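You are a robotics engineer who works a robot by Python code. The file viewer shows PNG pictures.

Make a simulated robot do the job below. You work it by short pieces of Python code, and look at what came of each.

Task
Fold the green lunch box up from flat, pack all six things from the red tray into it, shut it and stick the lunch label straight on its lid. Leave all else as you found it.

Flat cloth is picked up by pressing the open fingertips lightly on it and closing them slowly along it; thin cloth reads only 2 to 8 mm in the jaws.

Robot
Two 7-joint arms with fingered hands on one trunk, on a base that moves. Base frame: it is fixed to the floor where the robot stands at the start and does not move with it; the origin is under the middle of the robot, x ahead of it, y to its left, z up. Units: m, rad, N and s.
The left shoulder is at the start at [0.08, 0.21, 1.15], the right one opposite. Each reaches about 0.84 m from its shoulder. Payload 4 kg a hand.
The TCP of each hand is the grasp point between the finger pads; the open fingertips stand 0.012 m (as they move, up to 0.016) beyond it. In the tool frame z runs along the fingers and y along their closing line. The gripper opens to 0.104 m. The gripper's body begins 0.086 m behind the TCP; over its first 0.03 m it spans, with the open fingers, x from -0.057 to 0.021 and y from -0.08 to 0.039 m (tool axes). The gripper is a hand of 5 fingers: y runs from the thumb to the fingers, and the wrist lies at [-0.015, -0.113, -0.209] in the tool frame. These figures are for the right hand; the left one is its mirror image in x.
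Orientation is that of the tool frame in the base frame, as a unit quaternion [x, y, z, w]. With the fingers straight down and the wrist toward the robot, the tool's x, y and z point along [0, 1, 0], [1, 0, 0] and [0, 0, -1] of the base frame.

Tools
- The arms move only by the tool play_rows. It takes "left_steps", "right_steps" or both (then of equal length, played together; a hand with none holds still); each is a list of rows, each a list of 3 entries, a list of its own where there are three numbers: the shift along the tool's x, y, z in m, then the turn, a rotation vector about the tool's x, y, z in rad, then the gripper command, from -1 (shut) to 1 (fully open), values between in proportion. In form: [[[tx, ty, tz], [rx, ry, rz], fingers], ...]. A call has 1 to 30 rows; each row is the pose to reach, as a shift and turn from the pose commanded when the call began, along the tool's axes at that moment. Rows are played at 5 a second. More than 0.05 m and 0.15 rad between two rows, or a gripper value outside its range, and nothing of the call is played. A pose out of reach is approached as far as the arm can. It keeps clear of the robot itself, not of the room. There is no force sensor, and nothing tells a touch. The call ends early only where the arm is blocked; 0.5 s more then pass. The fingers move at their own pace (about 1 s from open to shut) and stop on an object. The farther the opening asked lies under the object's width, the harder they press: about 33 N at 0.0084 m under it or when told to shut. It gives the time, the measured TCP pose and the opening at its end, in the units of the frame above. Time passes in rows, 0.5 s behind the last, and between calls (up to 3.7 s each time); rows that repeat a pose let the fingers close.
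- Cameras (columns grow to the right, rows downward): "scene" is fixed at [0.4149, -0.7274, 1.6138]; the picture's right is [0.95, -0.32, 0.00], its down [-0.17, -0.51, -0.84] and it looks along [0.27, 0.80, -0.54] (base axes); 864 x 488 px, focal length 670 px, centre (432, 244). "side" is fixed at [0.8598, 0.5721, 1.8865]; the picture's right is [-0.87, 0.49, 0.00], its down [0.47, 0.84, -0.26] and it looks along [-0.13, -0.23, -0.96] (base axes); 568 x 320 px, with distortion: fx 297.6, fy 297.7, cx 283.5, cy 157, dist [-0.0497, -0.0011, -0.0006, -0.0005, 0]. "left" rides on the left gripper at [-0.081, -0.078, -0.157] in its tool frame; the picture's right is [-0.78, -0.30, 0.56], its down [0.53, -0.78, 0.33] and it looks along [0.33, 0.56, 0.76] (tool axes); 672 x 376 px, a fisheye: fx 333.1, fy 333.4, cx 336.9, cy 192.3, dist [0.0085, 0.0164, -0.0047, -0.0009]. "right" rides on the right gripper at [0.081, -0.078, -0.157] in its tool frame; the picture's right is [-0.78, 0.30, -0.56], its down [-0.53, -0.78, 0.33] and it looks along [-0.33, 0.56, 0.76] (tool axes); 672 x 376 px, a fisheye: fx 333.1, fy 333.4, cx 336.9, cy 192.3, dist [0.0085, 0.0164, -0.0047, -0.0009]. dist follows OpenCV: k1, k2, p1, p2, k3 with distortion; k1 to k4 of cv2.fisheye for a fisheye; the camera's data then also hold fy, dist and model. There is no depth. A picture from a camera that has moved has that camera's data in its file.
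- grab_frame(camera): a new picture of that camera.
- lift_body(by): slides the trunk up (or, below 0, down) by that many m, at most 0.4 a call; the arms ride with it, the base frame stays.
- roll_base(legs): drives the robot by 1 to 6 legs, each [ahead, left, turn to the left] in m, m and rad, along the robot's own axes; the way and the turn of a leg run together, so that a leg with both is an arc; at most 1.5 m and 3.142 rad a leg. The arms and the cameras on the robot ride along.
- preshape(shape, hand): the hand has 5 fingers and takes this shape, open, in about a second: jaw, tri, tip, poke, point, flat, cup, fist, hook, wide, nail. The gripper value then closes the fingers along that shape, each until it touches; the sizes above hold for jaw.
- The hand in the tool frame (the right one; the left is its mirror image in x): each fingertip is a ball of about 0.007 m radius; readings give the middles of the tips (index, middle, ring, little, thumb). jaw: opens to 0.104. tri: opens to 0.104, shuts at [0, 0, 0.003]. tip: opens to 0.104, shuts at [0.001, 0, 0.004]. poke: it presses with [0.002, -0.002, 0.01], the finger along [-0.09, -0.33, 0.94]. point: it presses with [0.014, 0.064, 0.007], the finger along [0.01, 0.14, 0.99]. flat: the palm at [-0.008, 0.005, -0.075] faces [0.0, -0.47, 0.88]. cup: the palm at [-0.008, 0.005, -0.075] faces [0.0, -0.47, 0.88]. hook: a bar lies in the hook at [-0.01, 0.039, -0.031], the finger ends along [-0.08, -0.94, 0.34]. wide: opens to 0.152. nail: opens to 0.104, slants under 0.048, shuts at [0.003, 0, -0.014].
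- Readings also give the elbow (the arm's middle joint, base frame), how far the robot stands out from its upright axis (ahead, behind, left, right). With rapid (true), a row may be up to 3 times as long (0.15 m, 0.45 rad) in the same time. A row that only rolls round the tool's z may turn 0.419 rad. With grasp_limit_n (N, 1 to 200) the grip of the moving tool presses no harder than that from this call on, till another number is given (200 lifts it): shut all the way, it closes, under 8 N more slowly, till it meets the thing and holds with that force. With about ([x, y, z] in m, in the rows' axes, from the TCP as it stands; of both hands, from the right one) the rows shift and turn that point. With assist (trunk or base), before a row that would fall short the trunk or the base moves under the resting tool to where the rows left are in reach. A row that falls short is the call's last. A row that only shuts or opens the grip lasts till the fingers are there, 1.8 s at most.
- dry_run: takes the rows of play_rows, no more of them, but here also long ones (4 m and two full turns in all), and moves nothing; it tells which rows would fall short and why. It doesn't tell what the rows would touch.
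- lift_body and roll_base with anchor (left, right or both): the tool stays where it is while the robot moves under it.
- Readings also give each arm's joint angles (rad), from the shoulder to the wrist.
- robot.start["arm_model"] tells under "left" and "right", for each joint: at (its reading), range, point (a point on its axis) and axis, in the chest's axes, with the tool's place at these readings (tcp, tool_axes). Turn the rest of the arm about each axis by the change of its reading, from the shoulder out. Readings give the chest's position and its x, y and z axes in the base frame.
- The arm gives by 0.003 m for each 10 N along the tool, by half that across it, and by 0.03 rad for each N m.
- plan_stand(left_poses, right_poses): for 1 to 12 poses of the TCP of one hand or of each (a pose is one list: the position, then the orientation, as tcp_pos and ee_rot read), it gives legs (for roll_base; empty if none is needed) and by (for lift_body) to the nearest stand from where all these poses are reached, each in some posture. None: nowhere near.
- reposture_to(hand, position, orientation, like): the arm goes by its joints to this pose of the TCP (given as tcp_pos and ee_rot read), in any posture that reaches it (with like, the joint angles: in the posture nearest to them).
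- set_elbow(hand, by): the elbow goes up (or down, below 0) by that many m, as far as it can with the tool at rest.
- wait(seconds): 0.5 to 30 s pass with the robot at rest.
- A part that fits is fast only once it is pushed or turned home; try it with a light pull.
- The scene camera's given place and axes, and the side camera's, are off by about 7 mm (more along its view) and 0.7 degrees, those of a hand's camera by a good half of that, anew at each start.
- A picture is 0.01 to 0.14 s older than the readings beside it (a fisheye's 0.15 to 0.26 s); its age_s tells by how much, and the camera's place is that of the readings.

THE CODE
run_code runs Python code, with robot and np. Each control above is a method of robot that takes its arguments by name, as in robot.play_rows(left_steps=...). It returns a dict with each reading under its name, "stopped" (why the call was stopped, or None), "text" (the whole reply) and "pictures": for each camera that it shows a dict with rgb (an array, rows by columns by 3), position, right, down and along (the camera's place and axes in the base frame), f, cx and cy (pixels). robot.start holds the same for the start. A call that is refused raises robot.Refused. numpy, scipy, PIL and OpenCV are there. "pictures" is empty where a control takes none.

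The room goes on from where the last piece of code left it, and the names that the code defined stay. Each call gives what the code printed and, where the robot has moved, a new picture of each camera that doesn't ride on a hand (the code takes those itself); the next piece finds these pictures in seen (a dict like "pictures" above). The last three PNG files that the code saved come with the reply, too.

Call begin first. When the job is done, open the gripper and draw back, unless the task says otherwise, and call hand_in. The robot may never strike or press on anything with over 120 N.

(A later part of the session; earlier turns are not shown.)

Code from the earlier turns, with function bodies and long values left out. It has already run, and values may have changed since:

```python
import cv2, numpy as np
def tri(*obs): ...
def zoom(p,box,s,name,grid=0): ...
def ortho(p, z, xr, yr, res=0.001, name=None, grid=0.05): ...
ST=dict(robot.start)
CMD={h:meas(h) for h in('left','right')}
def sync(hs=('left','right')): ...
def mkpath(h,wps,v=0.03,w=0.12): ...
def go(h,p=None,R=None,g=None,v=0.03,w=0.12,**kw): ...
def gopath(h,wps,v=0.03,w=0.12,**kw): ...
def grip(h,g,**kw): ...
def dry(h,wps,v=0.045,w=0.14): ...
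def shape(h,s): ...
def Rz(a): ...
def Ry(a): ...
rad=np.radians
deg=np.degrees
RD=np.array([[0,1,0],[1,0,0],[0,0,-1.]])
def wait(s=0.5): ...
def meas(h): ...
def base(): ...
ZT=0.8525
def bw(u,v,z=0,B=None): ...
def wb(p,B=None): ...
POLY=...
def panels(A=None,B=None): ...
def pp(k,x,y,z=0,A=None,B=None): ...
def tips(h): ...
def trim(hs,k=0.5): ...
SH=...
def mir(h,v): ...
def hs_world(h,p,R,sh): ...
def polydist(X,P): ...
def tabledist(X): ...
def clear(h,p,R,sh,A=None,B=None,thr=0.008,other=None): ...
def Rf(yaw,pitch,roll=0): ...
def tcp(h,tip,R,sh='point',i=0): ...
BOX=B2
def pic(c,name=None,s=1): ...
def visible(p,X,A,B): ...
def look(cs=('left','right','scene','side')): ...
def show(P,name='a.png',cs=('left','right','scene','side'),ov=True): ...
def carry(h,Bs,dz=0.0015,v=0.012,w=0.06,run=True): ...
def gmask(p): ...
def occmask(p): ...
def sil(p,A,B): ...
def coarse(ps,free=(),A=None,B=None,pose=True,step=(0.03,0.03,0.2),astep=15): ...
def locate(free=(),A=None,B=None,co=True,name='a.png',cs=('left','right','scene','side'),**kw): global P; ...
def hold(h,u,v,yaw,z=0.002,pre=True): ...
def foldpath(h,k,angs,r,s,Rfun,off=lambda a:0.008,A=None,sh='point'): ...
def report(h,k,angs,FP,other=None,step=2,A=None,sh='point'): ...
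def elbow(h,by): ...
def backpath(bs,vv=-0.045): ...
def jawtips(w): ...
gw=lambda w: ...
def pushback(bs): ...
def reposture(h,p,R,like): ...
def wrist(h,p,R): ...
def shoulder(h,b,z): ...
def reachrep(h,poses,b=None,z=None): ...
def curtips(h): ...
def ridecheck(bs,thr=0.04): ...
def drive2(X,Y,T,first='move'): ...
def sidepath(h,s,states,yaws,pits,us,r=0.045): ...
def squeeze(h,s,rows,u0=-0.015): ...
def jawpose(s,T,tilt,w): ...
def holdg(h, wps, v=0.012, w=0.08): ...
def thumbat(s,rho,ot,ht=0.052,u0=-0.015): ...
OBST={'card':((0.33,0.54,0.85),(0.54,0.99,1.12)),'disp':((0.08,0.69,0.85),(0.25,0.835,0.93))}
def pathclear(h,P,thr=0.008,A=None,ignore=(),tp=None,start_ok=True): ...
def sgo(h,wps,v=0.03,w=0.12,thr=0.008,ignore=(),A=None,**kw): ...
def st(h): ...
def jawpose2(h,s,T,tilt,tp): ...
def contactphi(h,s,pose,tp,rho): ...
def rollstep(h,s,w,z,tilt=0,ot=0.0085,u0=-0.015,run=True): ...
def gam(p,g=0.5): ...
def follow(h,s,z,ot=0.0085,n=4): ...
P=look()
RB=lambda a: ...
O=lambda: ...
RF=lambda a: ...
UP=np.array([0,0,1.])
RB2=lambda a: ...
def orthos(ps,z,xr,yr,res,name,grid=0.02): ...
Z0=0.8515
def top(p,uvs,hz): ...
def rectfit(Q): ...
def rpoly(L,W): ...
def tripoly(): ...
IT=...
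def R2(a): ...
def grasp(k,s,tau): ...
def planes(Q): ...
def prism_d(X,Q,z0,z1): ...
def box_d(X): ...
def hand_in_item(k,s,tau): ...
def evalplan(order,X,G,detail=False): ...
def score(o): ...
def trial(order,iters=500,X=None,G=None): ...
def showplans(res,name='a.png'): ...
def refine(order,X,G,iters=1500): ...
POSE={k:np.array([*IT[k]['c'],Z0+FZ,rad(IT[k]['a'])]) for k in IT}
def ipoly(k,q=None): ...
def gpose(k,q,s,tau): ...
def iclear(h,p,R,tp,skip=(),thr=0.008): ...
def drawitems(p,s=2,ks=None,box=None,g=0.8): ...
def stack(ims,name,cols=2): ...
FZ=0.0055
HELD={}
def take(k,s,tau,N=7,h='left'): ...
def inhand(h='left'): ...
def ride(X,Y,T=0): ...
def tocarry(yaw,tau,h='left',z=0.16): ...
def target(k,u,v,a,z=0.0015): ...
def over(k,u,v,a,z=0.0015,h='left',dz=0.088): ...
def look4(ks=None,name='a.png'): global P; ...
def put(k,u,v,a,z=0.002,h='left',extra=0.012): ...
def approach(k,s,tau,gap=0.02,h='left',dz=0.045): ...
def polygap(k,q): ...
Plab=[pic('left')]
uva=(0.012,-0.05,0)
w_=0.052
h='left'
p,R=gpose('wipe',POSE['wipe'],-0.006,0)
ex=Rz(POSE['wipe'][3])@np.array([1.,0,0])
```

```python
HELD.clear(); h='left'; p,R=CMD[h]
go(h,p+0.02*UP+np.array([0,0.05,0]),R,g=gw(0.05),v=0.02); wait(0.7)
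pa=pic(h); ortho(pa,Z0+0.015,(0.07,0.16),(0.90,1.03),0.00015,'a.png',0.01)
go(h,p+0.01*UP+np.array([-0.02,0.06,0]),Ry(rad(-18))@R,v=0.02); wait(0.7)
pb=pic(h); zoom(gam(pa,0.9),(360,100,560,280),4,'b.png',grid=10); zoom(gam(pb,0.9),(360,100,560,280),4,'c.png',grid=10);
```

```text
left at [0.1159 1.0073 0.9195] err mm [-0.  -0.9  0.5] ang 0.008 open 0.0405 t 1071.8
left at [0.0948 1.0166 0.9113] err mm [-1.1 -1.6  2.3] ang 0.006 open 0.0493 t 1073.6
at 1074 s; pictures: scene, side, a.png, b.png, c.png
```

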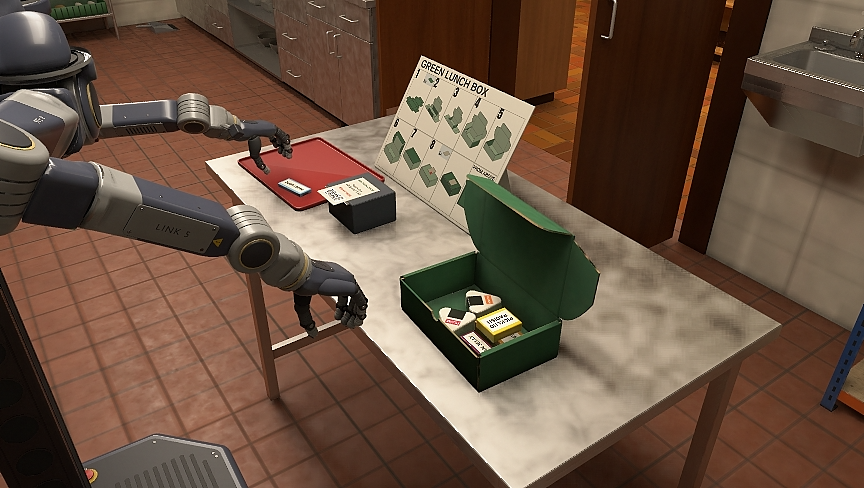

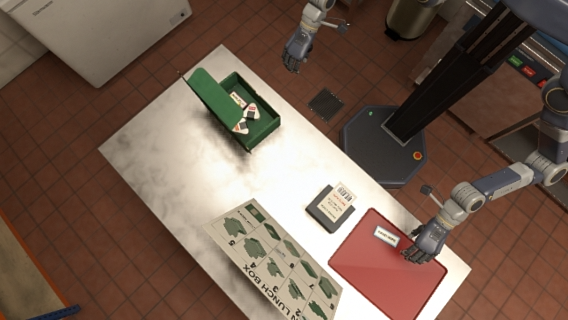

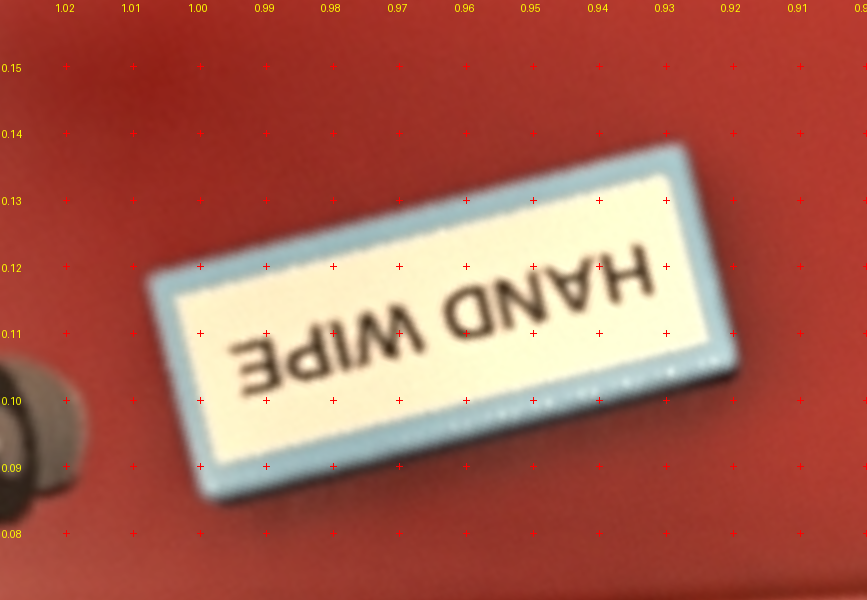

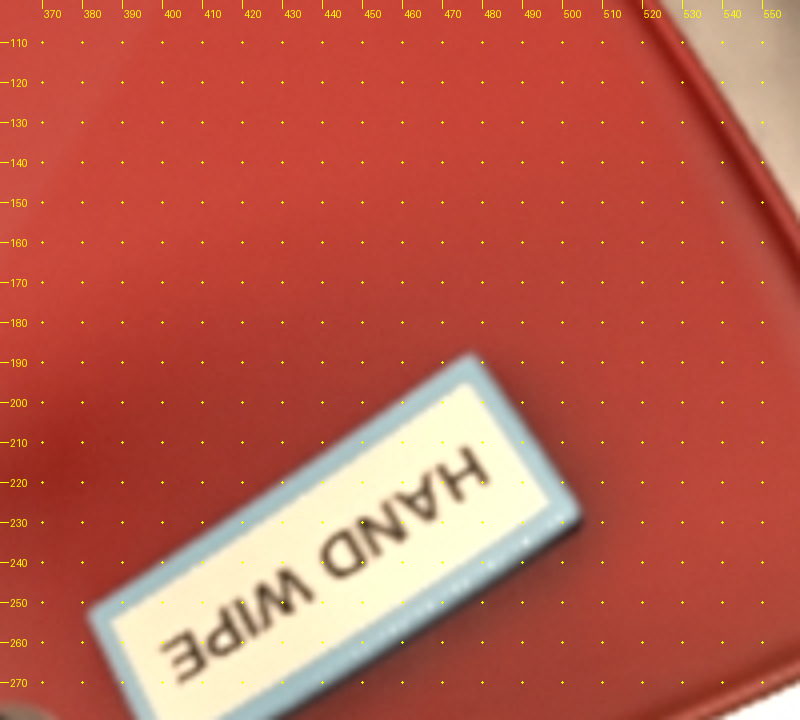

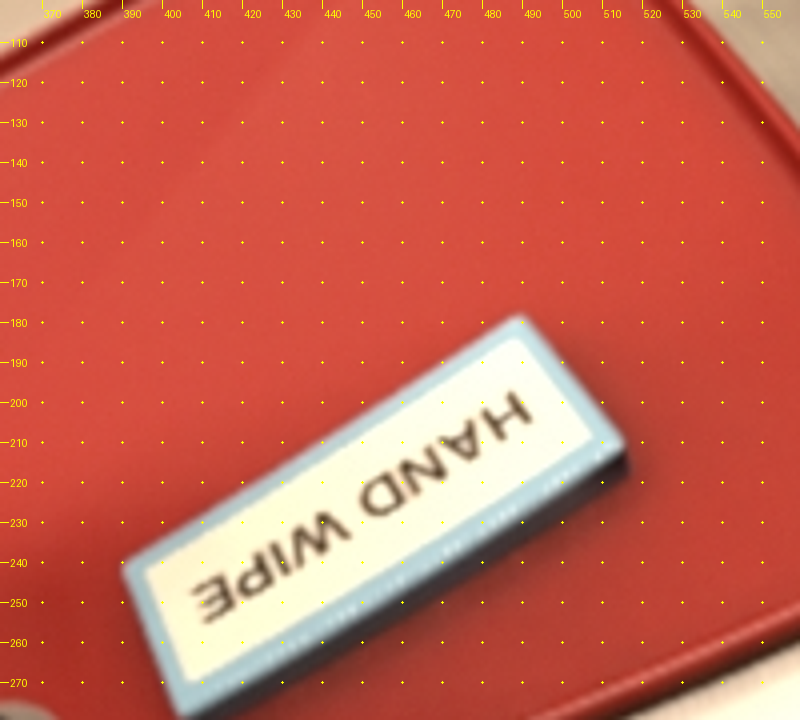

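```python
for obs in [((pa,(476,195)),(pb,(489.5,183.5))),((pa,(497,225)),(pb,(508,208.5))),((pa,(387,254.5)),(pb,(395.5,242.5)))]:
    X,e=tri(*obs); print(np.round(X-[0,0,Z0],4),e)
POSE['wipe']=np.array([0.112,0.9637,Z0+FZ,rad(13.7)]); IT['wipe']['hz']=0.0075
h='left'; p,R=gpose('wipe',POSE['wipe'],-0.005,0)
sgo(h,[(p+0.04*UP,R,gw(0.048))],v=0.025,thr=0.012); go(h,p+0.012*UP,R,v=0.012,verbose=False); trim(h); print('err',((meas(h)[0]-CMD[h][0])*1000).round(1))
for dz in (0.005,0.002,0,-0.002):
    go(h,p+dz*UP,R,v=0.003,verbose=False); wait(0.5); print(dz,((meas(h)[0]-CMD[h][0])*1000).round(1),np.round(np.array(tips(h))[:,2]-Z0,4))
drawitems(pic(h),1.4,['wipe']).save('b.png')
```

```text
[0.1327 0.9299 0.0183] [0.0002, 0.0002]
[0.1084 0.9237 0.0176] [0.0002, 0.0002]
[0.1153 1.0035 0.0169] [0.0004, 0.0004]
left at [0.1141 0.9603 0.9062] err mm [1.  1.4 1.7] ang 0.006 open 0.0472 t 1075.3
err [-0.1  0.5  1.2]
0.005 [-0.1  0.2  1.1] [0.0153 0.0154 0.0193 0.0312 0.0157]
0.002 [-1.   0.1  0.8] [0.012  0.0121 0.016  0.0279 0.0124]
0 [-0.1 -1.1  0.5] [0.0097 0.0098 0.0137 0.0256 0.0101]
-0.002 [ 0.5 -0.9  2.2] [0.0101 0.0097 0.0133 0.0252 0.0099]
at 1082 s; pictures: scene, side, b.png
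```

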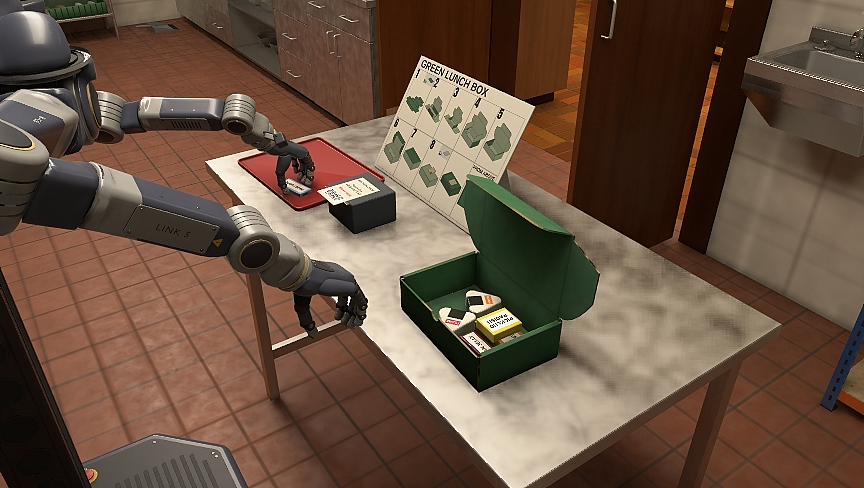

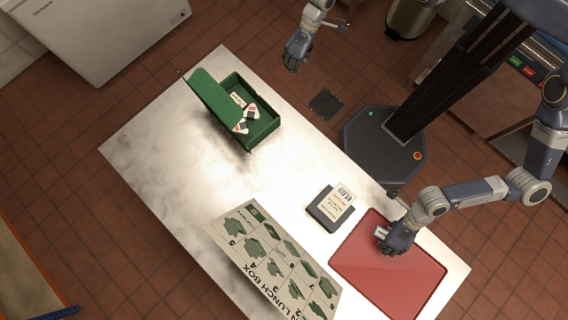

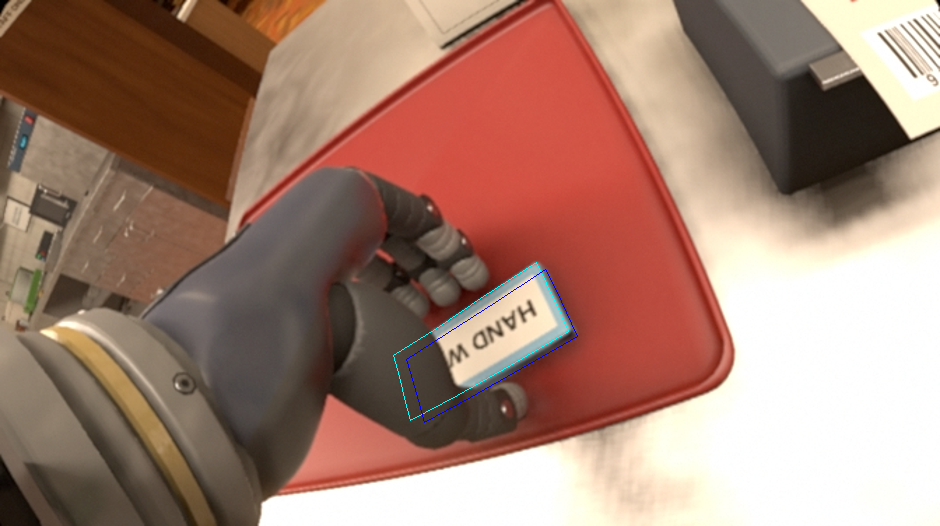

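```python
POSE['wipe'][2]=Z0+0.003; IT['wipe']['H']=0.012; IT['wipe']['hz']=0.0105
for k in ('salmon','plum','jelly','tea','radish'): IT[k]['H']+=0.002
POSE['radish'][2]+=0.002
take('wipe',-0.005,0,N=8)
```

```text
{'wipe': (6.3, 'f0t'), 'rim': (1.3, 'tht'), 'floor': (-2.6, 'f1t')}
err [ 0.3 -0.6  0.5]
opening 0.0307 tips in item [[0.022, -0.0104, 0.0072], [0.0204, 0.0062, 0.0074], [0.0199, 0.0239, 0.0104], [0.0177, 0.0387, 0.0226], [-0.0252, -0.0041, 0.0079]]
opening 0.0314
at 1087 s; pictures: scene, side, a.png
```

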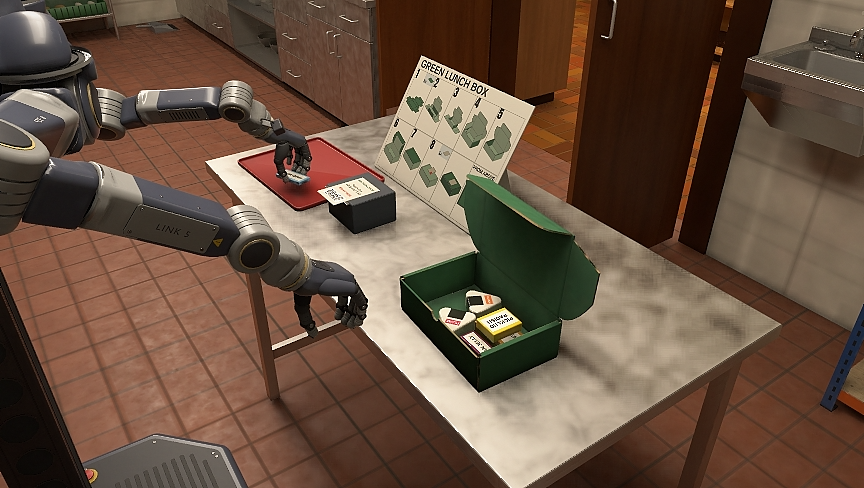

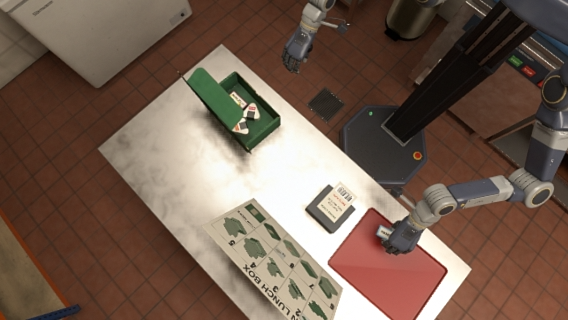

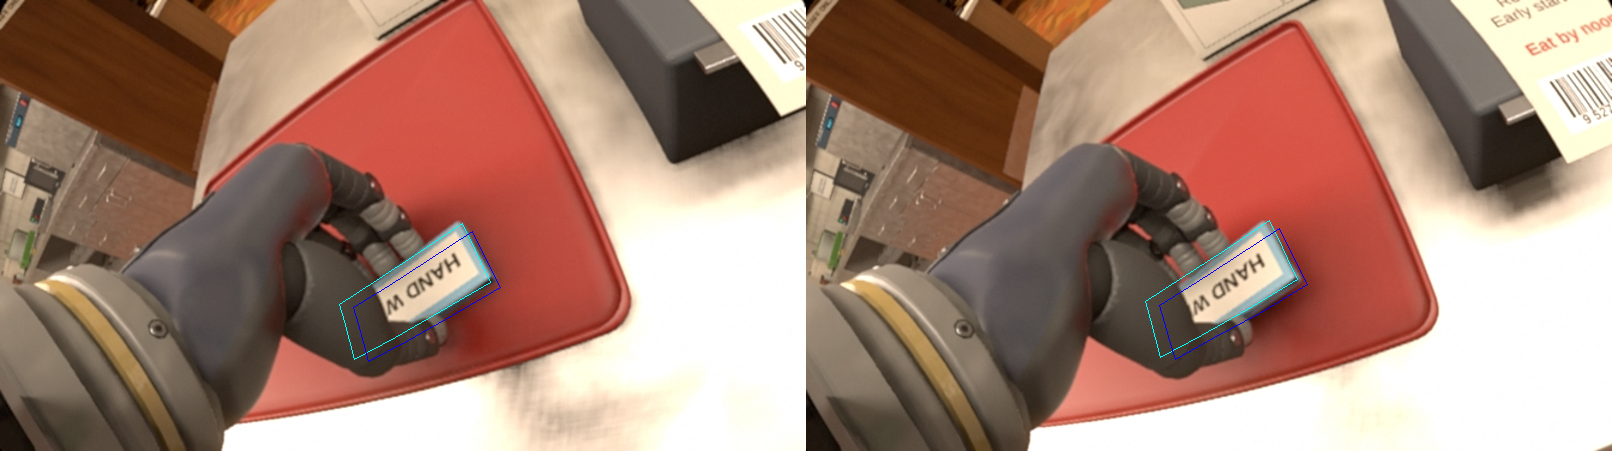

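```python
tocarry(-10,0); print(ST['left_opening']); assert ST['left_opening']>0.025
ride(-0.44,0.14); inhand(); print(ST['left_opening'])
if ST['left_joint angles'][1]<0.7: elbow('left',0.1); sync(['left'])
locate(['F','B','lid'],co=False,name=None)
uva=(-0.028,0.024,0)
over('wipe',*uva,z=0.032); print(ST['left_opening']); look4()
```

```text
every row is in reach
left fingertips at the last pose, as now bent (base frame): [[0.48, 0.706, 1.008], [0.478, 0.723, 1.008], [0.474, 0.739, 1.012], [0.471, 0.755, 1.024], [0.433, 0.707, 1.009]]
left at [0.0158 0.9602 1.0125] err mm [0.  3.2 0. ] ang 0.002 open 0.0312 t 1089.1
[1.18, 0.822, -1.44, 2.065, 0.602, -1.421, 0.492]
0.0312
ride: clear
base [-0.4303  0.1162  0.0225] None
0.0299
BOX [ 0.1544  0.2973 -0.0473] {'F': 86.5, 'B': 86.2, 'lid': 1.2} res 0.41 [215, 383, 353]
left shoulder-wrist 0.34..0.42 wrist ahead 0.39..0.45 left 0.21..0.22 z 1.11..1.17
0 F:thp 4 {'salmon': (-0.0, 'f1t'), 'plum': (-0.9, 'f0t')}
0.03  {}
0.06  {}
every row is in reach
left fingertips at the last pose, as now bent (base frame): [[0.761, 0.126, 0.89], [0.756, 0.142, 0.89], [0.751, 0.158, 0.894], [0.746, 0.173, 0.906], [0.714, 0.121, 0.891]]
left at [0.1263 0.3209 0.9497] err mm [-0.6  2.5 -2. ] ang 0.004 open 0.0288 t 1097.0
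[0.913, 0.82, -1.353, 1.637, 0.515, -1.19, 0.515]
0.0288
at 1099 s; pictures: scene, side, a.png
```

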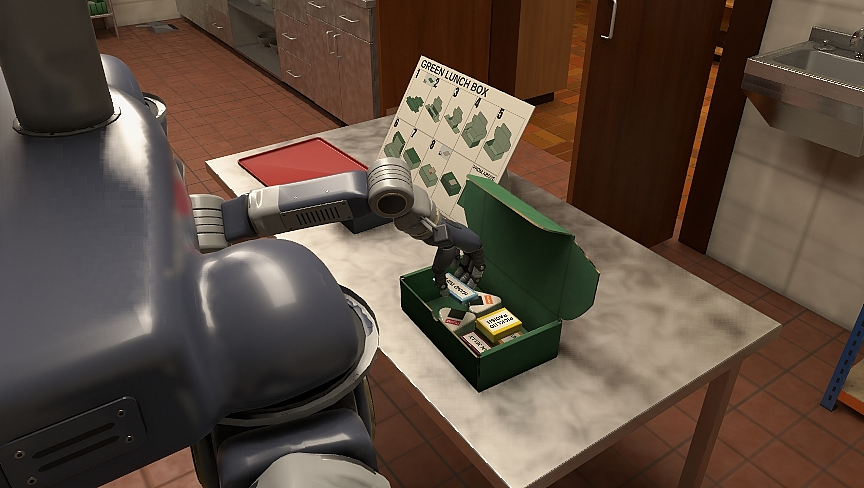

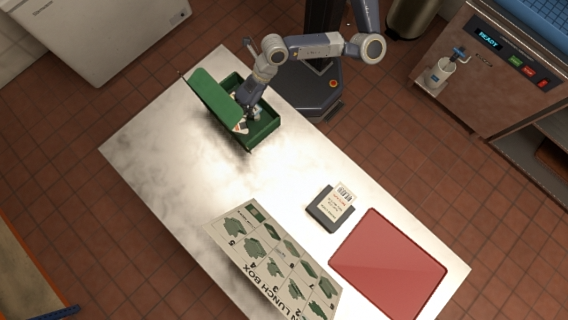

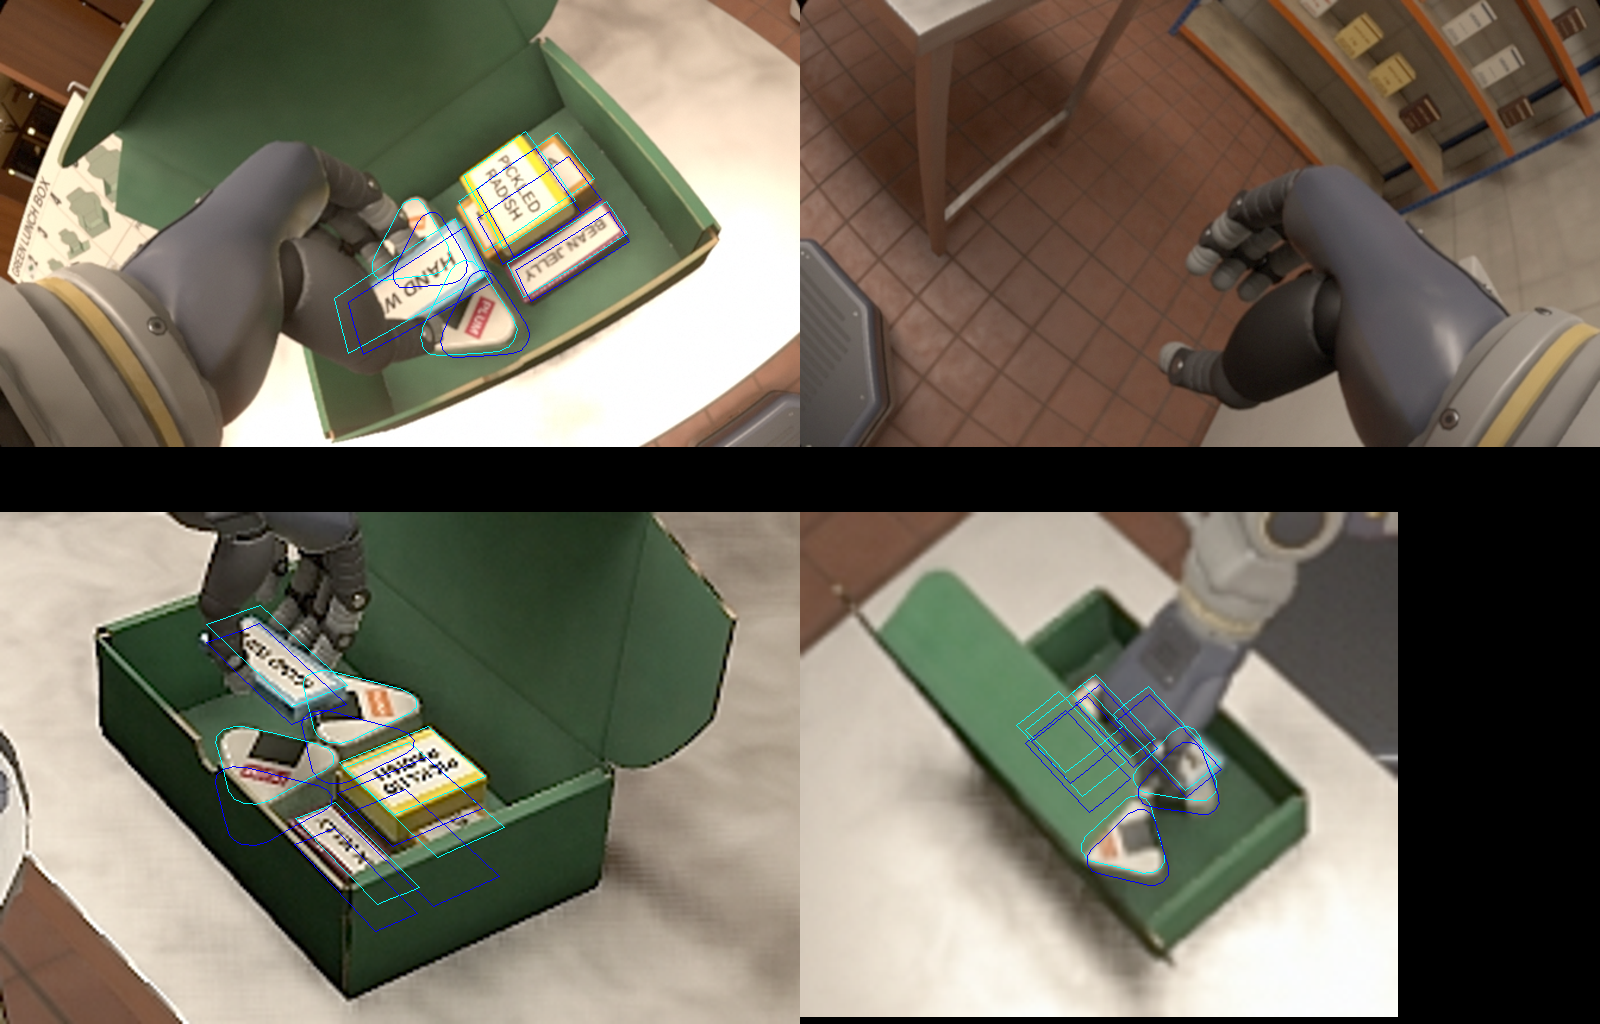

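```python
put('wipe',-0.027,0.024,0,z=0.0315,extra=0.011); locate(['F','B','lid'],co=False,name=None); look4()
zoom(gam(P['scene'],0.7),(390,240,580,400),5,'b.png'); print(POLY['DL'],POLY['DR'],POLY['T'],POLY['lid'])
```

```text
err [0.5 0.1 0.3]
err [-0.5 -1.9  1. ] item [-0.0274  0.022   0.0325]
opening 0.0389
left at [0.066  0.3201 0.9773] err mm [ 0.5 -1.2 -0.2] ang 0.003 open 0.0389 t 1108.2
BOX [ 0.1552  0.2972 -0.0468] {'F': 86.3, 'B': 86.1, 'lid': 1.5} res 0.42 [211, 358, 329]
[[ 0.    -0.003]
 [ 0.012 -0.004]
 [ 0.028 -0.013]
 [ 0.048 -0.036]
 [ 0.065 -0.066]
 [ 0.065 -0.125]
 [ 0.    -0.147]] [[0.    0.003]
 [0.012 0.004]
 [0.028 0.013]
 [0.048 0.036]
 [0.065 0.066]
 [0.065 0.125]
 [0.    0.147]] [(0, -0.107), (0.045, -0.107), (0.059, -0.101), (0.065, -0.087), (0.065, 0.087), (0.059, 0.101), (0.045, 0.107), (0, 0.107)] [(0, -0.111), (0.156, -0.111), (0.156, 0.111), (0, 0.111)]
at 1109 s; pictures: scene, side, a.png, b.png
```

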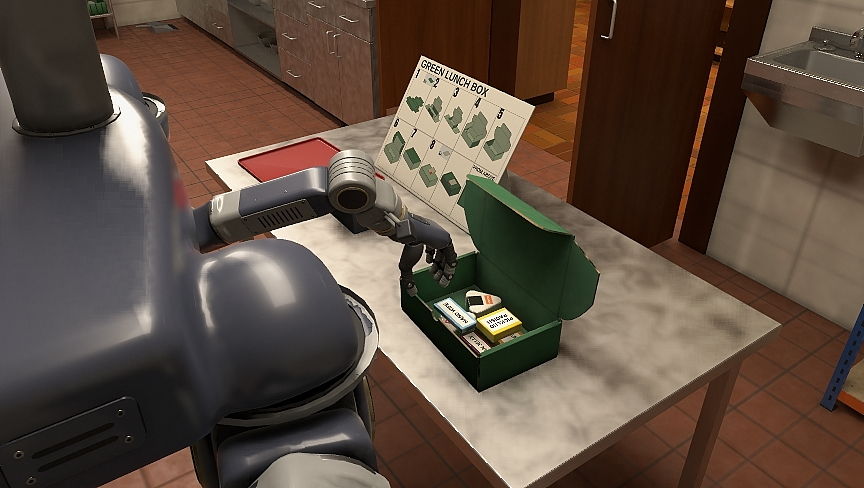

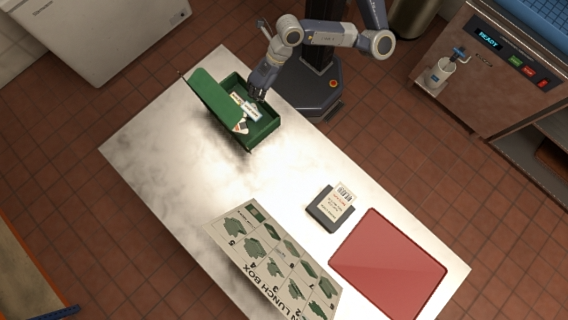

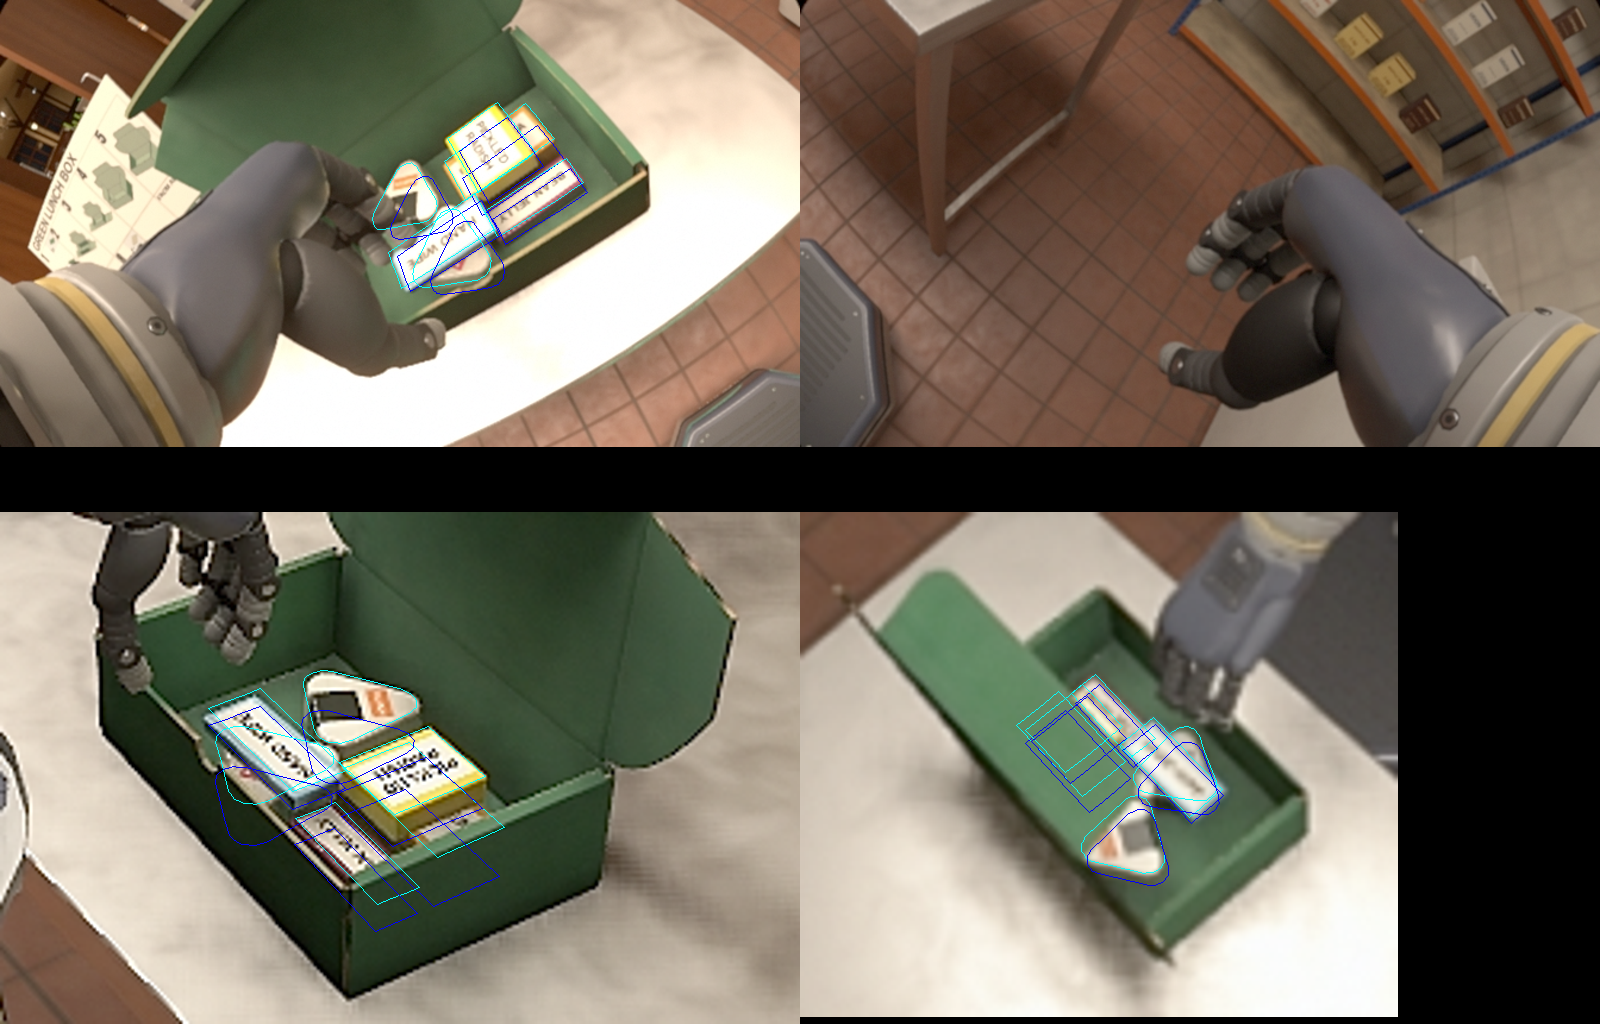

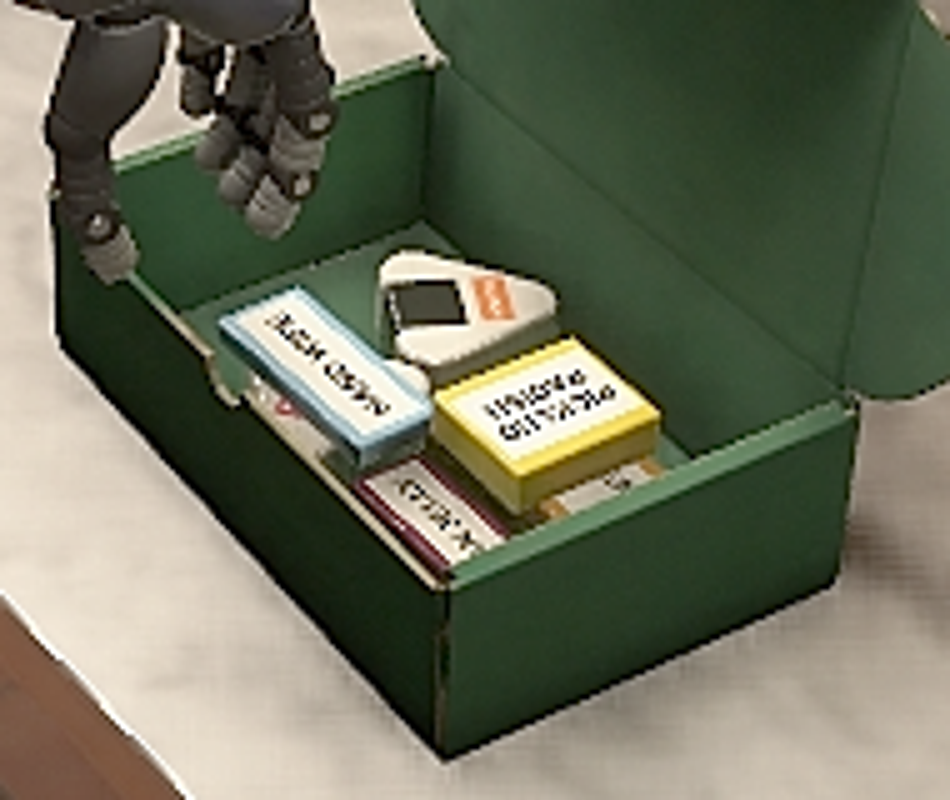

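```python
def card_d(X):
    Q=np.array([[0.333,0.545,0.852],[0.333,0.975,0.852],[0.50,0.975,1.115],[0.50,0.545,1.115]]); return polydist(X,Q)-0.012
def cardclear(h,p,R,sh):
    S,N=hs_world(h,p,R,sh); d=card_d(S[:,:3])-S[:,3]; return round(float(d.min()),3),str(N[d.argmin()])
hd=deg(BOX[2]); du=Rz(BOX[2])@np.array([1.,0,0]); dv=Rz(BOX[2])@np.array([0,1.,0])
def flappose(h,k,a,lid,r=0.045,hh=0.050,off=0.0085,pitch=28):
    sg=1 if k=='DL' else -1; R=Rf(hd-sg*np.interp(a,[0,45,90,122],[100,88,78,72]),pitch)
    return tcp(h,pp(k,r,-sg*hh,-off,{k:a,'lid':lid}),R),R
hold_R=(bw(-0.081,0.065,0.06),Rz(BOX[2])@RD); Oh=('right',*hold_R,jawtips(0.003))
FPs=[]
for a,lid in((0,2),(15,10),(30,18),(45,17),(60,13),(75,8),(90,3),(105,0),(122,-4)):
    p,R=flappose('left','DL',a,lid); FPs.append((p,R)); print(a,wb(pp('DL',0.045,-0.05,-0.0085,{'DL':a,'lid':lid})).round(3),clear('left',p,R,'point',{'DL':a,'lid':lid},other=Oh),cardclear('left',p,R,'point'),iclear('left',p,R,'point',thr=0.015))
for b in ([-0.34,0.44,rad(-25)],[-0.32,0.42,rad(-20)],[-0.34,0.46,rad(-30)]):
    b=np.array(b); reachrep('left',FPs,b); reachrep('right',[hold_R],b)
print({k:v for k,v in ST.items() if 'stand' in k or 'out' in k})
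```

```text
0 [0.095 0.156 0.122] DL:f0t 0 (0.039, 'wrist') {'card': (-58.4, 'wrist')}
15 [0.076 0.157 0.121] DL:f0t 1 (0.069, 'f3m') {'card': (-21.9, 'wrist')}
30 [0.058 0.154 0.117] DL:f0t 0 (0.086, 'f3m') {'card': (14.3, 'wrist')}
45 [0.048 0.149 0.115] DL:f0t 0 (0.099, 'f3m') {}
60 [0.043 0.141 0.116] DL:f0t 1 (0.109, 'f3m') {}
75 [0.04  0.131 0.119] DL:f0t 0 (0.119, 'f3m') {}
90 [0.041 0.12  0.123] DL:f0t 1 (0.128, 'f3m') {}
105 [0.043 0.108 0.125] DL:f0t 1 (0.134, 'f3m') {}
122 [0.049 0.094 0.127] DL:f0t 1 (0.139, 'f3m') {}
left shoulder-wrist 0.42..0.58 wrist ahead 0.37..0.51 left 0.41..0.52 z 1.04..1.05
right shoulder-wrist 0.39..0.39 wrist ahead 0.31..0.31 left 0.05..0.05 z 1.12..1.12
left shoulder-wrist 0.42..0.58 wrist ahead 0.38..0.53 left 0.38..0.49 z 1.04..1.05
right shoulder-wrist 0.36..0.36 wrist ahead 0.29..0.29 left 0.04..0.04 z 1.12..1.12
left shoulder-wrist 0.41..0.57 wrist ahead 0.34..0.47 left 0.42..0.55 z 1.04..1.05
right shoulder-wrist 0.40..0.40 wrist ahead 0.31..0.31 left 0.06..0.06 z 1.12..1.12
{'stands out': [0.566, 0.27, 0.465, 0.564], 'left hand out of reach, approached as far as the arm can': 'row 10 (row 10: joint 4 at its end (1 is at the shoulder); short by 0.013 m and 0.07 rad)', "left joints allow a turn about the tool's z of": [3.491, -1.047], "right joints allow a turn about the tool's z of": [0.0, 0.0], 'right hand out of reach, approached as far as the arm can': 'row 1'}
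at 1109 s; pictures: none, as the robot has not moved
```

```python
del OBST['card']
def flappose(h,k,a,lid,yaw,pitch,roll,r=0.045,hh=0.050,off=0.0085):
    sg=1 if k=='DL' else -1; R=Rf(hd-sg*yaw,pitch,sg*roll)
    return tcp(h,pp(k,r,-sg*hh,-off,{k:a,'lid':lid}),R),R
def restclear(h,p,R,A,other):
    S,N=hs_world(h,p,R,'point'); tip=p+R@mir(h,np.array(SH['point'])[0]); k=np.linalg.norm(S[:,:3]-tip,axis=1)>0.016; S=S[k]; N=N[k]
    ds={kk:polydist(S[:,:3],Q) for kk,Q in panels(A).items() if kk in('DL','DR','lid','L','R','T','B','F')}; ds['table']=tabledist(S[:,:3]); ds['card']=card_d(S[:,:3])-0.01
    lo,hi=OBST['disp']; d=np.maximum(np.array(lo)-S[:,:3],S[:,:3]-np.array(hi)); ds['disp']=np.linalg.norm(np.maximum(d,0),axis=1)-0.01
    O_,_=hs_world(*other); ds['OTHER']=(np.linalg.norm(S[:,None,:3]-O_[:,:3],axis=2)-O_[:,3]).min(1)-0.015
    b=min(((float((d-S[:,3]).min()),kk,str(N[(d-S[:,3]).argmin()])) for kk,d in ds.items())); return round(b[0]*1000,1),b[1],b[2]
for a,lid in((0,2),(30,18),(75,8),(122,-4)):
    print('a',a)
    for roll in(-60,-35,0,35,60):
        row=[]
        for pitch in(25,45):
            for yaw in(105,92,75):
                p,R=flappose('left','DL',a,lid,yaw,pitch,roll); c=restclear('left',p,R,{'DL':a,'lid':lid},Oh); row.append('%d/%d: %s %s.%s x%.2f'%(yaw,pitch,*c,wrist('left',p,R)[0]))
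        print(' ',roll,' | '.join(row))
```

```text
a 0
  -60 105/25: 12.7 DL.tht x0.30 | 92/25: 11.4 DL.tht x0.24 | 75/25: 8.1 DL.f0m x0.17 | 105/45: 5.9 DL.tht x0.29 | 92/45: 5.4 DL.tht x0.24 | 75/45: 8.6 DL.tht x0.17
  -35 105/25: 9.8 DL.f0m x0.33 | 92/25: 8.1 DL.f0m x0.27 | 75/25: 4.7 DL.f0m x0.19 | 105/45: 8.3 DL.f0m x0.32 | 92/45: 7.8 DL.f0m x0.27 | 75/45: 5.2 DL.f0p x0.20
  0 105/25: 2.1 card.wrist x0.37 | 92/25: 0.9 DL.f0m x0.31 | 75/25: -4.2 DL.f0m x0.23 | 105/45: 0.8 DL.f0m x0.35 | 92/45: 0.6 DL.f0m x0.31 | 75/45: -3.8 DL.f0p x0.24
  35 105/25: -4.5 DL.f0m x0.39 | 92/25: -7.8 DL.f0m x0.33 | 75/25: -8.3 DL.f0m x0.26 | 105/45: -6.1 DL.f0m x0.38 | 92/45: -8.8 DL.f0m x0.33 | 75/45: -8.4 DL.f0m x0.27
  60 105/25: -8.0 DL.f0m x0.39 | 92/25: -6.5 DL.f0m x0.34 | 75/25: -4.0 DL.f0m x0.27 | 105/45: -7.7 DL.f0m x0.38 | 92/45: -6.3 DL.f0m x0.34 | 75/45: -5.2 DL.f0m x0.28
a 30
  -60 105/25: 17.6 DL.f0m x0.27 | 92/25: 16.5 disp.wrist x0.21 | 75/25: 11.3 DL.tht x0.13 | 105/45: 15.2 DL.f0m x0.26 | 92/45: 12.4 DL.tht x0.20 | 75/45: 4.7 DL.tht x0.14
  -35 105/25: 14.9 DL.f0m x0.29 | 92/25: 9.9 disp.wrist x0.23 | 75/25: 11.1 disp.wrist x0.15 | 105/45: 11.4 DL.f0m x0.28 | 92/45: 12.0 DL.f0m x0.23 | 75/45: 9.9 DL.tht x0.16
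  0 105/25: 9.7 DL.f0m x0.33 | 92/25: 8.6 DL.f0m x0.27 | 75/25: 6.8 DL.f0m x0.19 | 105/45: 5.5 DL.f0m x0.32 | 92/45: 5.5 DL.f0m x0.27 | 75/45: 5.4 DL.f0m x0.20
  35 105/25: 4.1 disp.cam x0.35 | 92/25: 1.1 disp.cam x0.30 | 75/25: -0.4 DL.f0m x0.22 | 105/45: 0.9 DL.f0m x0.34 | 92/45: -0.3 DL.f0m x0.29 | 75/45: -1.6 DL.f0m x0.23
  60 105/25: 2.3 DL.f0m x0.36 | 92/25: -2.3 disp.cam x0.30 | 75/25: -4.6 DL.f0m x0.23 | 105/45: -0.6 DL.f0m x0.34 | 92/45: -2.8 DL.f0m x0.30 | 75/45: -5.3 DL.f0m x0.24
a 75
  -60 105/25: 10.7 DL.f0m x0.25 | 92/25: 13.1 DL.f0m x0.19 | 75/25: 15.1 DL.f0m x0.11 | 105/45: 6.5 DL.f0m x0.24 | 92/45: 8.9 DL.f0m x0.18 | 75/45: 11.4 DL.f0m x0.12
  -35 105/25: 8.9 DL.f0m x0.27 | 92/25: 10.6 DL.f0m x0.21 | 75/25: 11.9 DL.f0m x0.13 | 105/45: 3.4 DL.f0m x0.26 | 92/45: 5.2 DL.f0m x0.21 | 75/45: 7.1 DL.f0m x0.14
  0 105/25: 7.7 DL.f0m x0.31 | 92/25: 7.8 DL.f0m x0.25 | 75/25: 7.3 DL.f0m x0.17 | 105/45: 1.3 DL.f0m x0.30 | 92/45: 1.6 DL.f0m x0.25 | 75/45: 1.8 DL.f0m x0.18
  35 105/25: 8.4 DL.f0m x0.33 | 92/25: 6.8 DL.f0m x0.28 | 75/25: 4.2 DL.f0m x0.20 | 105/45: 2.5 DL.f0m x0.32 | 92/45: 1.0 DL.f0m x0.28 | 75/45: -1.0 DL.f0m x0.21
  60 105/25: 9.9 DL.f0m x0.34 | 92/25: 5.4 disp.cam x0.29 | 75/25: 3.4 DL.f0m x0.21 | 105/45: 5.0 DL.f0m x0.32 | 92/45: 2.6 DL.f0m x0.28 | 75/45: -0.8 DL.f0m x0.22
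a 122
  -60 105/25: -0.5 DL.f0m x0.26 | 92/25: 3.1 DL.f0m x0.20 | 75/25: 7.5 DL.f0m x0.12 | 105/45: -3.2 DL.f0m x0.24 | 92/45: -0.3 DL.f0m x0.19 | 75/45: 3.6 DL.f0m x0.13
  -35 105/25: 1.0 DL.f0m x0.28 | 92/25: 3.7 DL.f0m x0.22 | 75/25: 7.0 DL.f0m x0.14 | 105/45: -2.7 DL.f0m x0.27 | 92/45: -0.8 DL.f0m x0.22 | 75/45: 1.8 DL.f0m x0.15
  0 105/25: 5.5 DL.f0m x0.32 | 92/25: 6.7 DL.f0m x0.26 | 75/25: 8.0 DL.f0m x0.18 | 105/45: 1.2 DL.f0m x0.31 | 92/45: 1.5 DL.f0m x0.26 | 75/45: 2.0 DL.f0m x0.19
  35 105/25: 11.3 DL.f0m x0.34 | 92/25: 11.4 DL.f0m x0.29 | 75/25: 10.7 DL.f0m x0.21 | 105/45: -3.4 lid.palm x0.33 | 92/45: 6.6 DL.f0m x0.28 | 75/45: 5.1 DL.f0m x0.22
  60 105/25: 2.7 lid.f2p x0.34 | 92/25: 12.3 lid.f2p x0.29 | 75/25: 13.1 DL.f0m x0.22 | 105/45: -9.1 lid.f3p x0.33 | 92/45: -6.9 lid.f3p x0.29 | 75/45: 8.3 lid.f3p x0.23
at 1109 s; pictures: none, as the robot has not moved
```

```python
h='left'; b=base(); wps=[(bw(-0.12,0.08,0.15),CMD[h][1]),(np.array([b[0]+0.42,b[1]+0.38,1.06]),Rz(rad(-45))@RD)]
r=dry(h,wps); assert 'every row is in reach' in r['text']; sgo(h,wps,v=0.03,thr=0.015); grip(h,1.0,grasp_limit_n=200); shape(h,'point')
drive2(-0.37,0.42,rad(-12)); print(meas('left')[0],meas('right')[0])
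locate(['F','B','lid'],co=False,name=None); hd=deg(BOX[2])
h='right'; Rg=Rz(BOX[2])@RD
wps=[(np.array([0.02,0.12,ZT+0.12]),Rz(rad(10))@RD,gw(0.03)),(bw(-0.082,0.05,0.11),Rg,gw(0.03)),(bw(-0.082,0.05,0.06),Rg,gw(0.03))]
reachrep(h,mkpath(h,wps)); print(iclear(h,*wps[-1][:2],jawtips(0.03),thr=0.012)); r=dry(h,wps); assert 'every row is in reach' in r['text']
sgo(h,wps,v=0.025,thr=0.004); trim(h); st(h); print(ST['right_joint angles'])
grip(h,-1,grasp_limit_n=25); wait(0.5); st(h)
locate(['F','B','lid'],co=False); hd=deg(BOX[2])
```

```text
every row is in reach
left fingertips at the last pose, as now bent (base frame): [[0.579, 0.239, 1.056], [0.587, 0.254, 1.056], [0.595, 0.268, 1.06], [0.605, 0.281, 1.072], [0.533, 0.271, 1.056]]
left at [-0.0121  0.4958  1.06  ] err mm [-1.7 -0.5  0. ] ang 0.004 open 0.0389 t 1111.7
left at [-0.0124  0.4955  1.0603] err mm [-2.  -0.8  0.3] ang 0.002 open 0.0973 t 1116.8
left point [[-0.0141, 0.0632, -0.0011], [0.0101, -0.008, -0.052], [0.0244, -0.0104, -0.059], [0.0377, -0.0114, -0.0625], [-0.0186, 0.0337, -0.027]] 0.0961
ride: clear
base [-0.3719  0.4256 -0.2055] None
[0.1249 0.7012 1.0592] [-0.1149 -0.0526  0.9587]
BOX [ 0.1549  0.2972 -0.0427] {'F': 86.5, 'B': 86.6, 'lid': 0.6} res 0.3 [179, 13, 393, 354]
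right shoulder-wrist 0.29..0.37 wrist ahead 0.25..0.35 left -0.43..-0.02 z 1.12..1.18
{'wipe': (10.1, 'f1t')}
every row is in reach
right fingertips at the last pose, as now bent (base frame): [[0.703, 0.153, 0.912], [0.707, 0.136, 0.912], [0.711, 0.121, 0.916], [0.717, 0.106, 0.928], [0.654, 0.136, 0.912]]
right at [0.0732 0.3487 0.9174] err mm [-1.9 -2.   4.9] ang 0.011 open 0.0311 t 1128.0
  open 0.0311 tips [[-0.061, 0.056, 0.057], [-0.061, 0.039, 0.057], [-0.06, 0.023, 0.061], [-0.058, 0.007, 0.072], [-0.107, 0.05, 0.059]] err [-1.   0.3  1.4]
[0.391, 1.021, -1.796, 1.759, 0.337, -1.321, 1.412]
right at [0.0743 0.3508 0.9141] err mm [-0.7  0.1  1.6] ang 0.005 open 0.0003 t 1130.8
  open 0.0003 tips [[-0.079, 0.054, 0.058], [-0.078, 0.04, 0.058], [-0.079, 0.024, 0.061], [-0.08, 0.007, 0.073], [-0.09, 0.05, 0.058]] err [-0.7  0.2  1.2]
BOX [ 0.154   0.298  -0.0436] {'F': 86.4, 'B': 86.5, 'lid': 0.9} res 0.41 [181, 224, 289, 332]
at 1132 s; pictures: scene, side, a.png
```

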